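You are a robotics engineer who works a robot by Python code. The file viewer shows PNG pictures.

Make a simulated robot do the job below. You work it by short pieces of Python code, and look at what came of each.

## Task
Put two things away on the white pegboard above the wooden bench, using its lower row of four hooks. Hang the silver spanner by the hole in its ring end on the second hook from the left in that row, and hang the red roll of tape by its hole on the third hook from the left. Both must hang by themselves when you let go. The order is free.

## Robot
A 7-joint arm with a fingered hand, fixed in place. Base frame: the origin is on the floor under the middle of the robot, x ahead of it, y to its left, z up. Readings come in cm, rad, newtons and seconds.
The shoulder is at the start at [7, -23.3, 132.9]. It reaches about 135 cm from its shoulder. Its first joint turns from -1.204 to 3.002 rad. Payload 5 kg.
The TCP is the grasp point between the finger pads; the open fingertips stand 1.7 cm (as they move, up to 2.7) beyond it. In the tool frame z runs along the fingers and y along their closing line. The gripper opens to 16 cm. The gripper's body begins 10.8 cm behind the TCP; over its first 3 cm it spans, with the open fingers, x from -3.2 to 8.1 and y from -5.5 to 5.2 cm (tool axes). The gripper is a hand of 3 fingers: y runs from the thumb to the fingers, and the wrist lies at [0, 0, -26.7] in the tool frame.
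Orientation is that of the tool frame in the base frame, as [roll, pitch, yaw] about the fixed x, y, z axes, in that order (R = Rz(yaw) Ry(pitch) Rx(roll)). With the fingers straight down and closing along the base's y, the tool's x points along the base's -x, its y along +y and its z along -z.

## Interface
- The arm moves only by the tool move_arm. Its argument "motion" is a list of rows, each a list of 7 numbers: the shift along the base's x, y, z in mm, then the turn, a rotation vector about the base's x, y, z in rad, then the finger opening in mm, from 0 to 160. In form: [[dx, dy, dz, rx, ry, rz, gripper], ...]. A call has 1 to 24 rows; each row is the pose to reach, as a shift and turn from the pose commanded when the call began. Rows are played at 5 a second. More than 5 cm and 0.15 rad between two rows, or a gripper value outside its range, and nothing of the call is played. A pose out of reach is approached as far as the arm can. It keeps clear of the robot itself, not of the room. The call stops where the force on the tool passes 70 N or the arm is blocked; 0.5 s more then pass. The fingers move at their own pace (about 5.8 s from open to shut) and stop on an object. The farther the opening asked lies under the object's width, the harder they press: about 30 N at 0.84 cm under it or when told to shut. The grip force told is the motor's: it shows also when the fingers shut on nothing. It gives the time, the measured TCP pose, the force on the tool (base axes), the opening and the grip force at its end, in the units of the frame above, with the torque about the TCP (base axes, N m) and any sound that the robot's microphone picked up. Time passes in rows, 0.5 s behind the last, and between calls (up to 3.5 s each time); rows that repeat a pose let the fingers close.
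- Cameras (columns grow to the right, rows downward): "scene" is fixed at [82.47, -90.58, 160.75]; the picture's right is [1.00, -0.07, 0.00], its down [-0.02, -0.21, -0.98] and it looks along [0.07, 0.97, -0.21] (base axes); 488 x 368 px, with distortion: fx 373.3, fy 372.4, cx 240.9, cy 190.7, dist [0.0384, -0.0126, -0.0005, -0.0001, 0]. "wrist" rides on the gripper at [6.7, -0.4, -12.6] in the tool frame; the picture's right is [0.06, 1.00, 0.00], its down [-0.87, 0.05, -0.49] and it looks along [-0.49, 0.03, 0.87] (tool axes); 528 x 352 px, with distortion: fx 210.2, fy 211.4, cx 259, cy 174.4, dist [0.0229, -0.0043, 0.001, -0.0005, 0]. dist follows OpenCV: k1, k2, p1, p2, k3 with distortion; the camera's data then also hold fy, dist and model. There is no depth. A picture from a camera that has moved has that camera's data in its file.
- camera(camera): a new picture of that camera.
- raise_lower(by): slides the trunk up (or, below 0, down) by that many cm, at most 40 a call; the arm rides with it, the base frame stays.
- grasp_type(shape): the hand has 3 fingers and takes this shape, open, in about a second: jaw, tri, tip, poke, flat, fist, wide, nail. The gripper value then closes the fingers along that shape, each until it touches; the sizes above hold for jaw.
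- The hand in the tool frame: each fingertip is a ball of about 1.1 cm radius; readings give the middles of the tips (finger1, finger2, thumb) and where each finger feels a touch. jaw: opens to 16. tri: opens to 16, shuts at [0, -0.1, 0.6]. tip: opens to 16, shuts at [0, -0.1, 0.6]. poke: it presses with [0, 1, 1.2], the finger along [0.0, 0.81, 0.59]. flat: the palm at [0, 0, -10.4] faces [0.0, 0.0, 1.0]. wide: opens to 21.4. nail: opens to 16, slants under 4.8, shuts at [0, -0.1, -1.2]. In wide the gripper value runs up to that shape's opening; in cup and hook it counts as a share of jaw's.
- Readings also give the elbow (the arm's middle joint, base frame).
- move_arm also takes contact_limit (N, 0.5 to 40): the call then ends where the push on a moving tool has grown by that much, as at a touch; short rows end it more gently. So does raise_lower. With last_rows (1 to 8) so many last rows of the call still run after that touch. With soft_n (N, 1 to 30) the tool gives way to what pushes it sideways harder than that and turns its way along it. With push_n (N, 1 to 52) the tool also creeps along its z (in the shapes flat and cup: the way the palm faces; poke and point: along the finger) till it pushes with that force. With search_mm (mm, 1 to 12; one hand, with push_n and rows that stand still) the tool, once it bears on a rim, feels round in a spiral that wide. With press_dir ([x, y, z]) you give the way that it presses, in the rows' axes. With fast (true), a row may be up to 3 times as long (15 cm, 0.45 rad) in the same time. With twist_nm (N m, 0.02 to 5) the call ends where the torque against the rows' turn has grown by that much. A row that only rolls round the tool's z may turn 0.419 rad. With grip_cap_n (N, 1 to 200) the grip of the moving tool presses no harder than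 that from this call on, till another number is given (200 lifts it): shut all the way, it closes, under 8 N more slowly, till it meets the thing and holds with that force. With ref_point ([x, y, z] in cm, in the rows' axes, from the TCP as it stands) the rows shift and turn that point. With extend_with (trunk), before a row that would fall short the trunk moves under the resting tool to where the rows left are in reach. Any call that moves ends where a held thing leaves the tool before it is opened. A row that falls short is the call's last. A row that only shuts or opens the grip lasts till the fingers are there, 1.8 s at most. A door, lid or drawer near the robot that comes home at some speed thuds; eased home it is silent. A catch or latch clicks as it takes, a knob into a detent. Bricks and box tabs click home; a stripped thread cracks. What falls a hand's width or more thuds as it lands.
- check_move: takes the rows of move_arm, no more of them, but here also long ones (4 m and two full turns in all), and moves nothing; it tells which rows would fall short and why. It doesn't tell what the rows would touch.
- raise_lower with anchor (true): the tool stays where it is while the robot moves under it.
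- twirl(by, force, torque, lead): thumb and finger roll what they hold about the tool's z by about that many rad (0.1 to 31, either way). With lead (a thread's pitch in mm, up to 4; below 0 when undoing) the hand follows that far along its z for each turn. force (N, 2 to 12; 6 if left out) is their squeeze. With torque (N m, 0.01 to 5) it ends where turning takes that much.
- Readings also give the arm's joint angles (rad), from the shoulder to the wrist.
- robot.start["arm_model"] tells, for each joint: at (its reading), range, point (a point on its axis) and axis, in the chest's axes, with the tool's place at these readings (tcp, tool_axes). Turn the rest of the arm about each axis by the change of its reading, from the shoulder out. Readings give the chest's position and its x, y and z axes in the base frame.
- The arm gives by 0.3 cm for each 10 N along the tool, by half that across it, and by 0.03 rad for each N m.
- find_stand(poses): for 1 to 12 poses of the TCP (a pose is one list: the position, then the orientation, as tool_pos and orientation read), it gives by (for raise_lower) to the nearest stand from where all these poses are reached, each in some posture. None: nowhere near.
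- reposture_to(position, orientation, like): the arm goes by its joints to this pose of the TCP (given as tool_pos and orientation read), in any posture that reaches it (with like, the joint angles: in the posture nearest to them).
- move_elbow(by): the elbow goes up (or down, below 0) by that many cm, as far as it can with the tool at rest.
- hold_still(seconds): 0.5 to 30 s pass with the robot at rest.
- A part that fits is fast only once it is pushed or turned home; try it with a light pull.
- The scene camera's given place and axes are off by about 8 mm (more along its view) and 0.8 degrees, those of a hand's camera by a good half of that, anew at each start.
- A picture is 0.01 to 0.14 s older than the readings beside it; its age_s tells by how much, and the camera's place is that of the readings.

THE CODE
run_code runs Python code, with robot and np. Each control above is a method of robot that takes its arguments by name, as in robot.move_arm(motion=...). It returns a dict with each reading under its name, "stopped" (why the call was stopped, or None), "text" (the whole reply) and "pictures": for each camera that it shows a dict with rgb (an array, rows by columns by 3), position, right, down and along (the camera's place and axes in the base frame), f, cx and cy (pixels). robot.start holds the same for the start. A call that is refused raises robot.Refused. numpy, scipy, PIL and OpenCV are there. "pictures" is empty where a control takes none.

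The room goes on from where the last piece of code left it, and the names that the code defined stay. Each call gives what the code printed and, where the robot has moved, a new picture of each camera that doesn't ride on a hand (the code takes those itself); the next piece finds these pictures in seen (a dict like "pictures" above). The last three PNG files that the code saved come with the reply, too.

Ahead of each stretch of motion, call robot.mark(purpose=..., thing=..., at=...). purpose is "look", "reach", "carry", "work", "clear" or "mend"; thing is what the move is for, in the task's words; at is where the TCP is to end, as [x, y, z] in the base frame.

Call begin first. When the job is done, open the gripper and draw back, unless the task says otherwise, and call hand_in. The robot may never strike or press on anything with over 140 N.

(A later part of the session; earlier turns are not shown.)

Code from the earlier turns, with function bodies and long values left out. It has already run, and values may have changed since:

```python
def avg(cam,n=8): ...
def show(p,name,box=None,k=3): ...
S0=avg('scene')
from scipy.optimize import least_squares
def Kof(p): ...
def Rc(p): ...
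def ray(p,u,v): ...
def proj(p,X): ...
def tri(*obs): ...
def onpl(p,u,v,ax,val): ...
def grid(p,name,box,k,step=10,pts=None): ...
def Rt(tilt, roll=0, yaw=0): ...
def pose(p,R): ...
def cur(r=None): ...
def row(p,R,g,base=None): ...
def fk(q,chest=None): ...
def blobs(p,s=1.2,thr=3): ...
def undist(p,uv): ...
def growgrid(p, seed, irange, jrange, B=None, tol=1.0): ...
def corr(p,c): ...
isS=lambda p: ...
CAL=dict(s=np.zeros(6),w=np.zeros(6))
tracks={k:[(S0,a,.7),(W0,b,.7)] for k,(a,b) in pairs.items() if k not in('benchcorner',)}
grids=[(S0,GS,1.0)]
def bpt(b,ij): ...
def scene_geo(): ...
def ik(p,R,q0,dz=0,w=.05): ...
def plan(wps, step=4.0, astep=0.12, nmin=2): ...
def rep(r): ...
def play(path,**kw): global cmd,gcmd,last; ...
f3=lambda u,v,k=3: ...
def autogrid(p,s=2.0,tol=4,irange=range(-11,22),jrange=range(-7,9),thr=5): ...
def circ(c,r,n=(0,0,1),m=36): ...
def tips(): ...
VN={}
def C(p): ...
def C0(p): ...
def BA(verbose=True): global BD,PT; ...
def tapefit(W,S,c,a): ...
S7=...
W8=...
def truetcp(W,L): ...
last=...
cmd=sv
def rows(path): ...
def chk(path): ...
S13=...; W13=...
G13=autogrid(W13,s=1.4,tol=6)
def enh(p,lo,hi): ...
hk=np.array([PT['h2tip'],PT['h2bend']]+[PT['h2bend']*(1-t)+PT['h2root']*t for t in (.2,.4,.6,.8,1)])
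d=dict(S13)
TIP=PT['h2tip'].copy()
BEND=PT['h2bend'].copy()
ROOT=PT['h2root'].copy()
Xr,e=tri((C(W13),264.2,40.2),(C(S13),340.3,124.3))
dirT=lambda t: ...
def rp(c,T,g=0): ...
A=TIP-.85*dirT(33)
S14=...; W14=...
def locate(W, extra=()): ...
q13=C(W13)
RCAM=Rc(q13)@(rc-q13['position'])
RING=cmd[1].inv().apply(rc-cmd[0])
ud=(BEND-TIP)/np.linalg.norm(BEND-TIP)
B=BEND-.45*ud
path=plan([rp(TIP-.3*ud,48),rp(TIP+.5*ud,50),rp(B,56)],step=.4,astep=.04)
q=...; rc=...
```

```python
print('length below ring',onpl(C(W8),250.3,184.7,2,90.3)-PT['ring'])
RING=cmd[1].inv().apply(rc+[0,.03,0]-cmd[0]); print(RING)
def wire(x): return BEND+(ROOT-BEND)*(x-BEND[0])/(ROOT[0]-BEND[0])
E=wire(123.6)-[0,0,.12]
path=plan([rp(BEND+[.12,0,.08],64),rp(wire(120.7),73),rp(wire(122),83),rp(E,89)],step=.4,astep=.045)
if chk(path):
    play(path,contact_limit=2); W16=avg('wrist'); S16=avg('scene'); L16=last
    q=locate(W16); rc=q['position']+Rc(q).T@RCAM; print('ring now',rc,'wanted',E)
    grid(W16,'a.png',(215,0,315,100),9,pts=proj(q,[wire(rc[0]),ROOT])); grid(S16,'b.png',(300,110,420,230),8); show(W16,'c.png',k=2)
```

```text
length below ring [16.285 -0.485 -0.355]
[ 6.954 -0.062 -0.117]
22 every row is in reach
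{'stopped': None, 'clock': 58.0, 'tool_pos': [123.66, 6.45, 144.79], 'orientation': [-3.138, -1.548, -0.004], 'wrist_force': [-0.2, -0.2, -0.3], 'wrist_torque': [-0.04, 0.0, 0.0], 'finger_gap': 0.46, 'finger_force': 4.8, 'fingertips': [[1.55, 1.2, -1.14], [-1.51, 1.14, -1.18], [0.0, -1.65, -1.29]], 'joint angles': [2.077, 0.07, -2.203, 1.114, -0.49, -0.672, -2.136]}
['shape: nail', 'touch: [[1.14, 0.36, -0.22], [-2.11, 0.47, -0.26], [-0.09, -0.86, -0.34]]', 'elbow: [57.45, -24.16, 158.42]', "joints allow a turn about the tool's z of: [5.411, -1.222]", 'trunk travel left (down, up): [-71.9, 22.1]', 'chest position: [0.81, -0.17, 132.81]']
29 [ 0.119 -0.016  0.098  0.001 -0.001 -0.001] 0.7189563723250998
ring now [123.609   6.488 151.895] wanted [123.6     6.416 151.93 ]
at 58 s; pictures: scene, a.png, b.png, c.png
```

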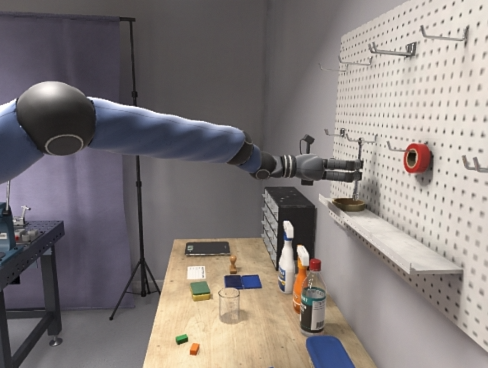

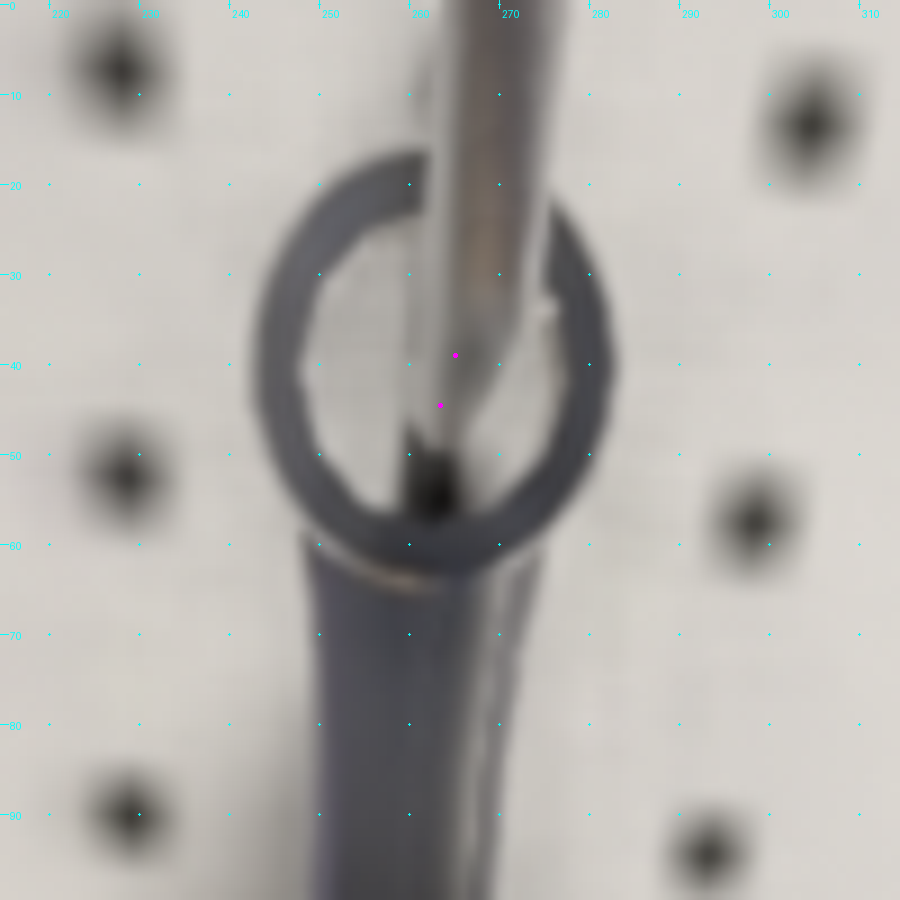

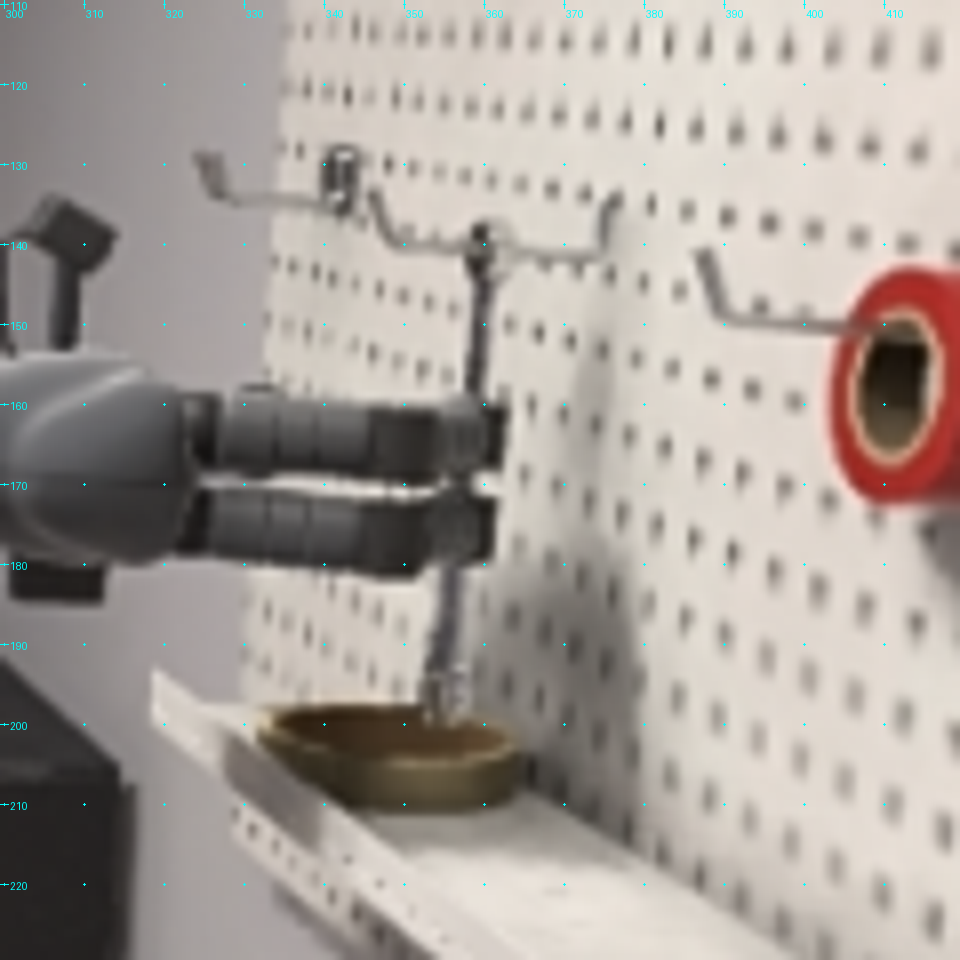

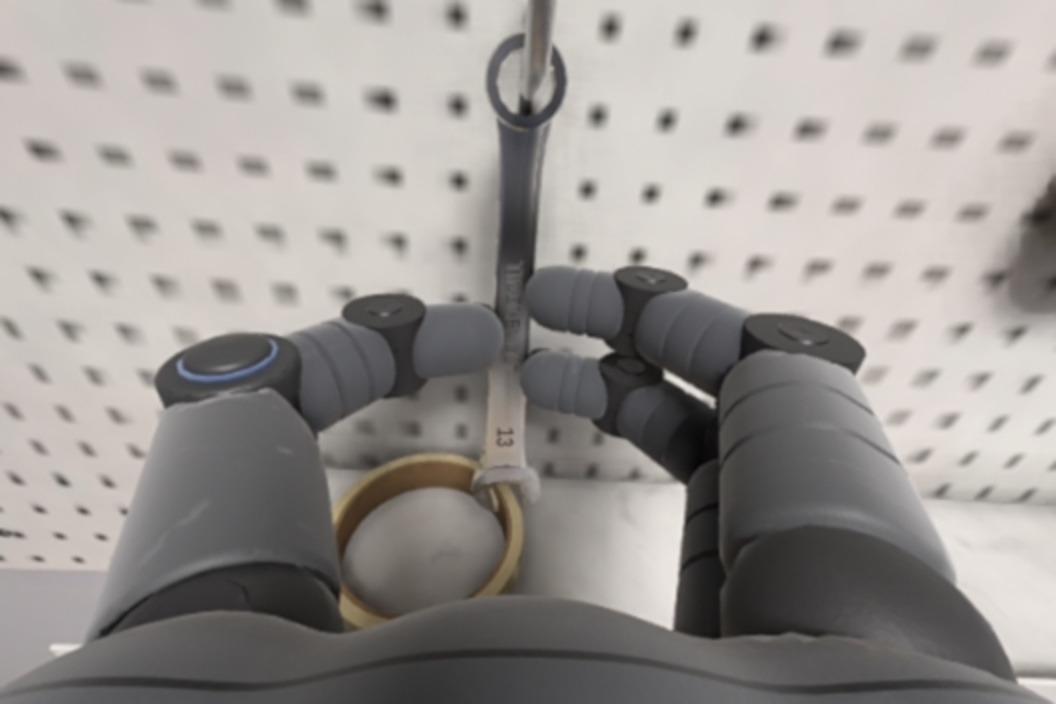

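```python
p,R=cmd; p=p+[0,-.08,-.25]
robot.mark(purpose='clear',thing='silver spanner',at=[106,6.4,145])
play([(p,R,0),(p,R,0),(p,R,20),(p,R,38),(p,R,38)])
W17=avg('wrist',2); S17=avg('scene',4); grid(S17,'b.png',(300,110,420,230),8); show(W17,'c.png',k=2)
```

```text
{'stopped': None, 'clock': 60.5, 'tool_pos': [123.64, 6.19, 144.55], 'orientation': [3.139, -1.547, 0.004], 'wrist_force': [0.1, -0.3, 0.3], 'wrist_torque': [0.0, 0.0, 0.01], 'finger_gap': 3.54, 'finger_force': 0.1, 'fingertips': [[1.54, 2.86, -1.08], [-1.52, 2.94, -1.08], [-0.04, -3.13, -1.31]], 'joint angles': [2.075, 0.072, -2.206, 1.115, -0.487, -0.674, -2.136]}
['mean force: [0.02, 0.09, -0.23]', 'shape: nail', 'elbow: [57.22, -24.35, 158.06]', "joints allow a turn about the tool's z of: [5.411, -1.222]", 'trunk travel left (down, up): [-71.9, 22.1]', 'chest position: [0.8, -0.18, 132.81]']
at 61 s; pictures: scene, b.png, c.png
```

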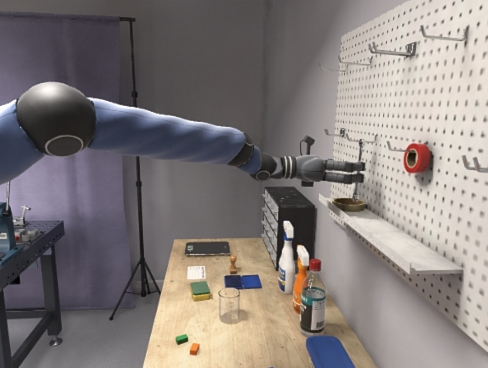

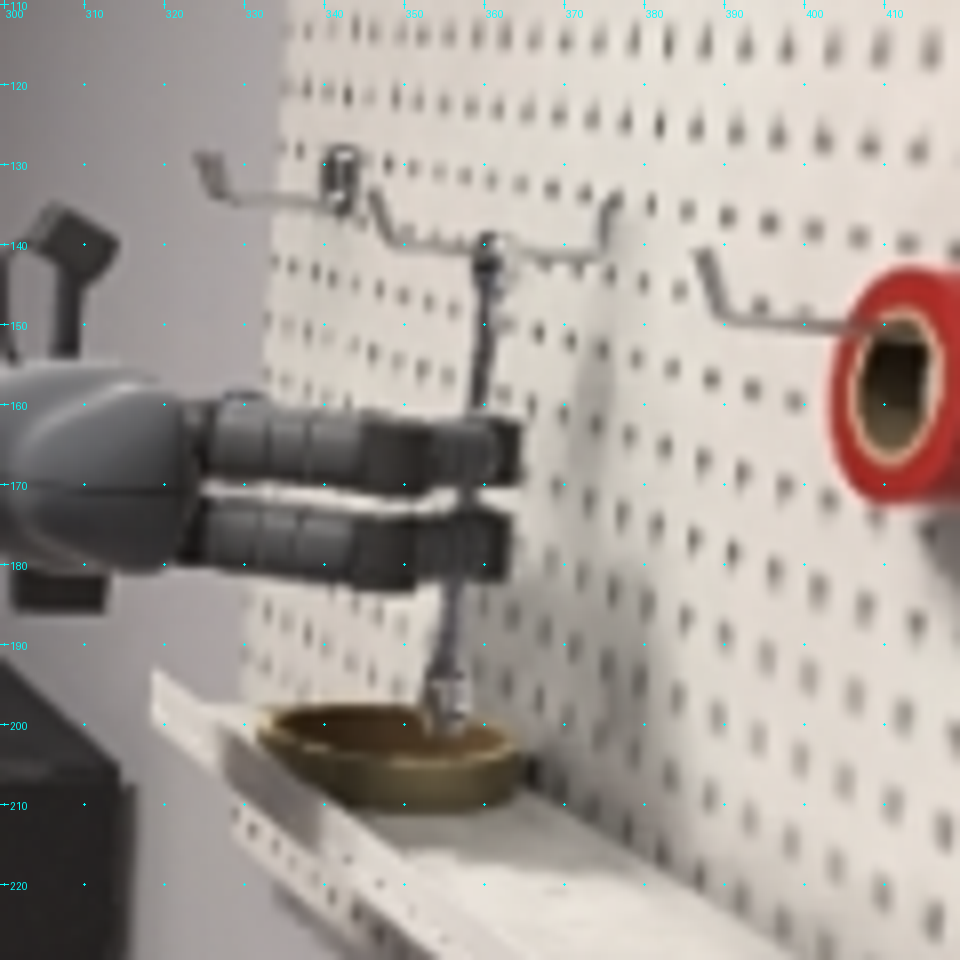

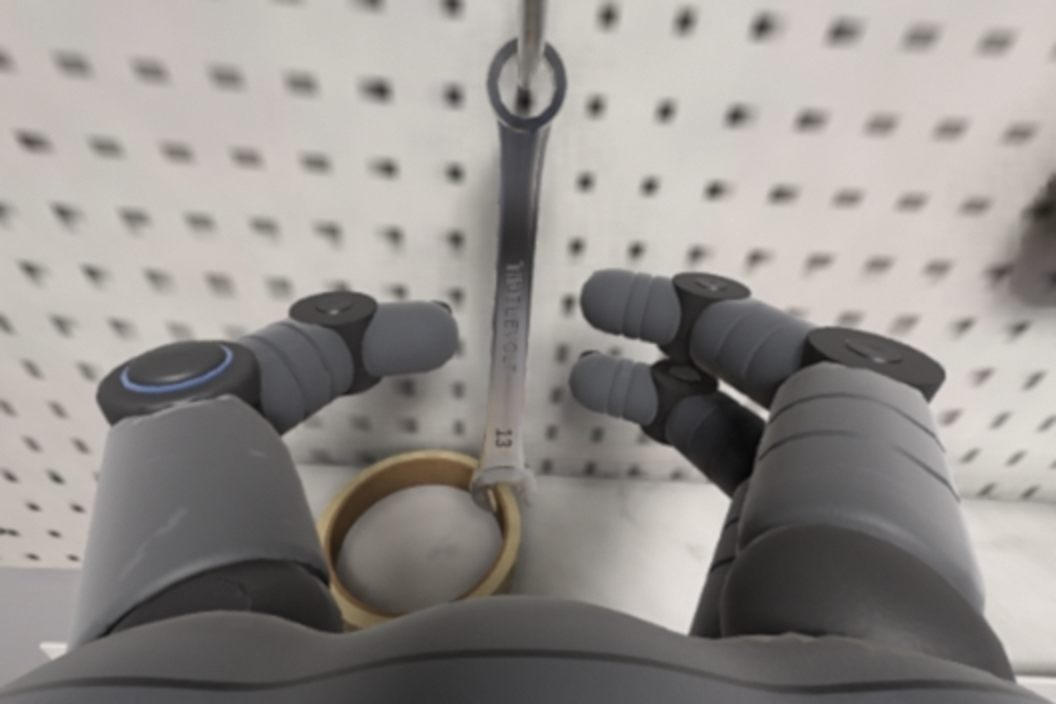

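```python
path=plan([(p+[-5,0,0],R,42),([104,6.3,145],R,80)],step=2.5)
if chk(path): play(path)
W18=avg('wrist',4); S18=avg('scene',6)
show(W18,'a.png',k=2.5); show(S18,'b.png',(310,110,450,240),7)
show(np.concatenate([S0['rgb'][170:,130:400],S18['rgb'][170:,130:400]],1),'c.png',k=3)
```

```text
10 every row is in reach
{'stopped': None, 'clock': 63.0, 'tool_pos': [104.14, 6.2, 144.96], 'orientation': [-3.1, -1.549, -0.038], 'wrist_force': [-0.6, -0.9, 0.5], 'wrist_torque': [-0.01, -0.01, -0.01], 'finger_gap': 7.93, 'finger_force': 0.1, 'fingertips': [[1.5, 4.97, 0.59], [-1.55, 5.01, 0.56], [-0.04, -5.23, 0.46]], 'joint angles': [2.189, 0.229, -2.033, 1.653, -0.887, -0.955, -1.85]}
['shape: nail', 'elbow: [53.21, -32.7, 163.52]', "joints allow a turn about the tool's z of: [6.283, -1.571]", 'trunk travel left (down, up): [-71.9, 22.1]', 'chest position: [0.7, -0.35, 132.81]']
at 63 s; pictures: scene, a.png, b.png, c.png
```

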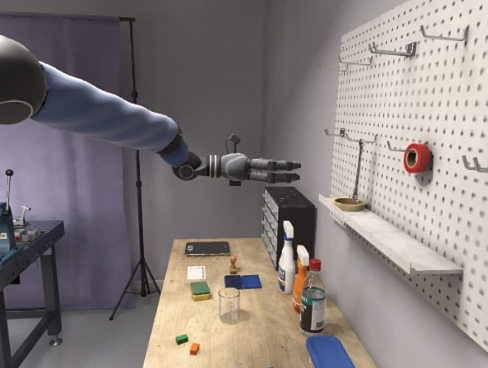

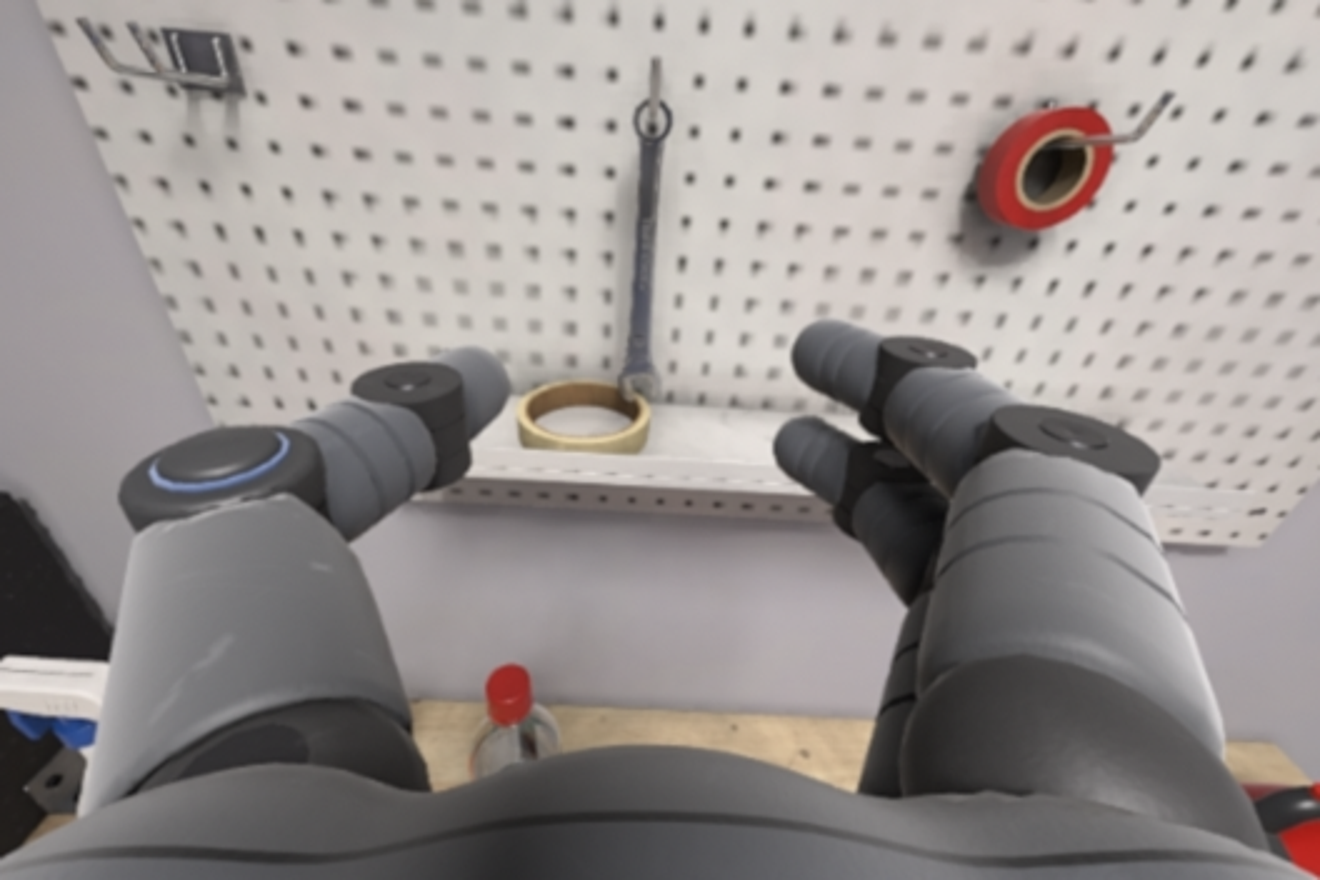

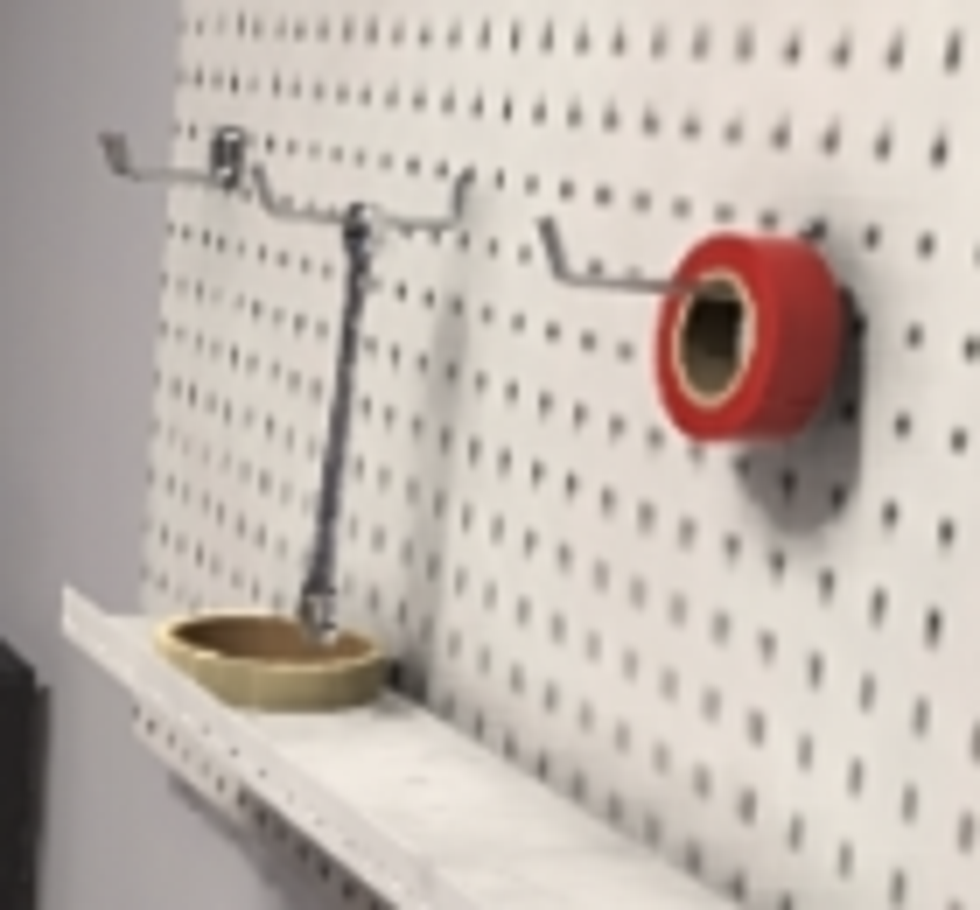

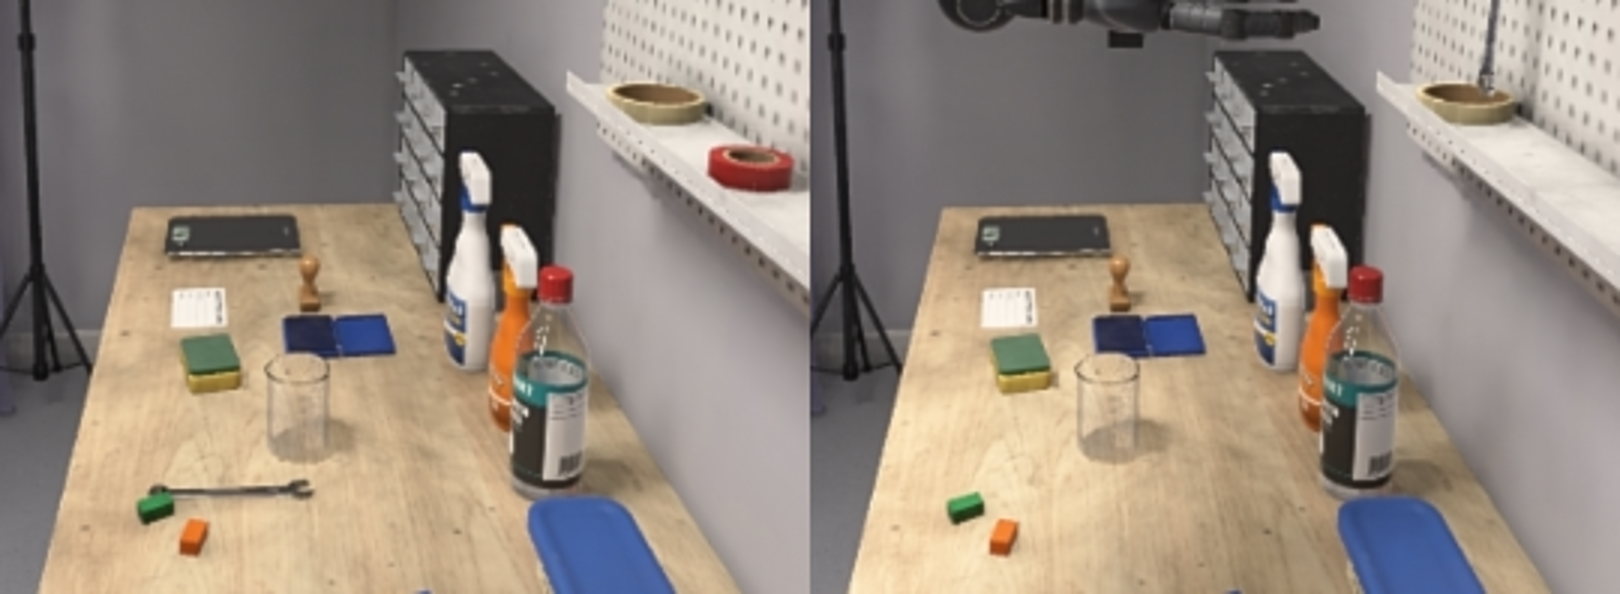

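Request:
hand_in()

```text
Handed in.
```

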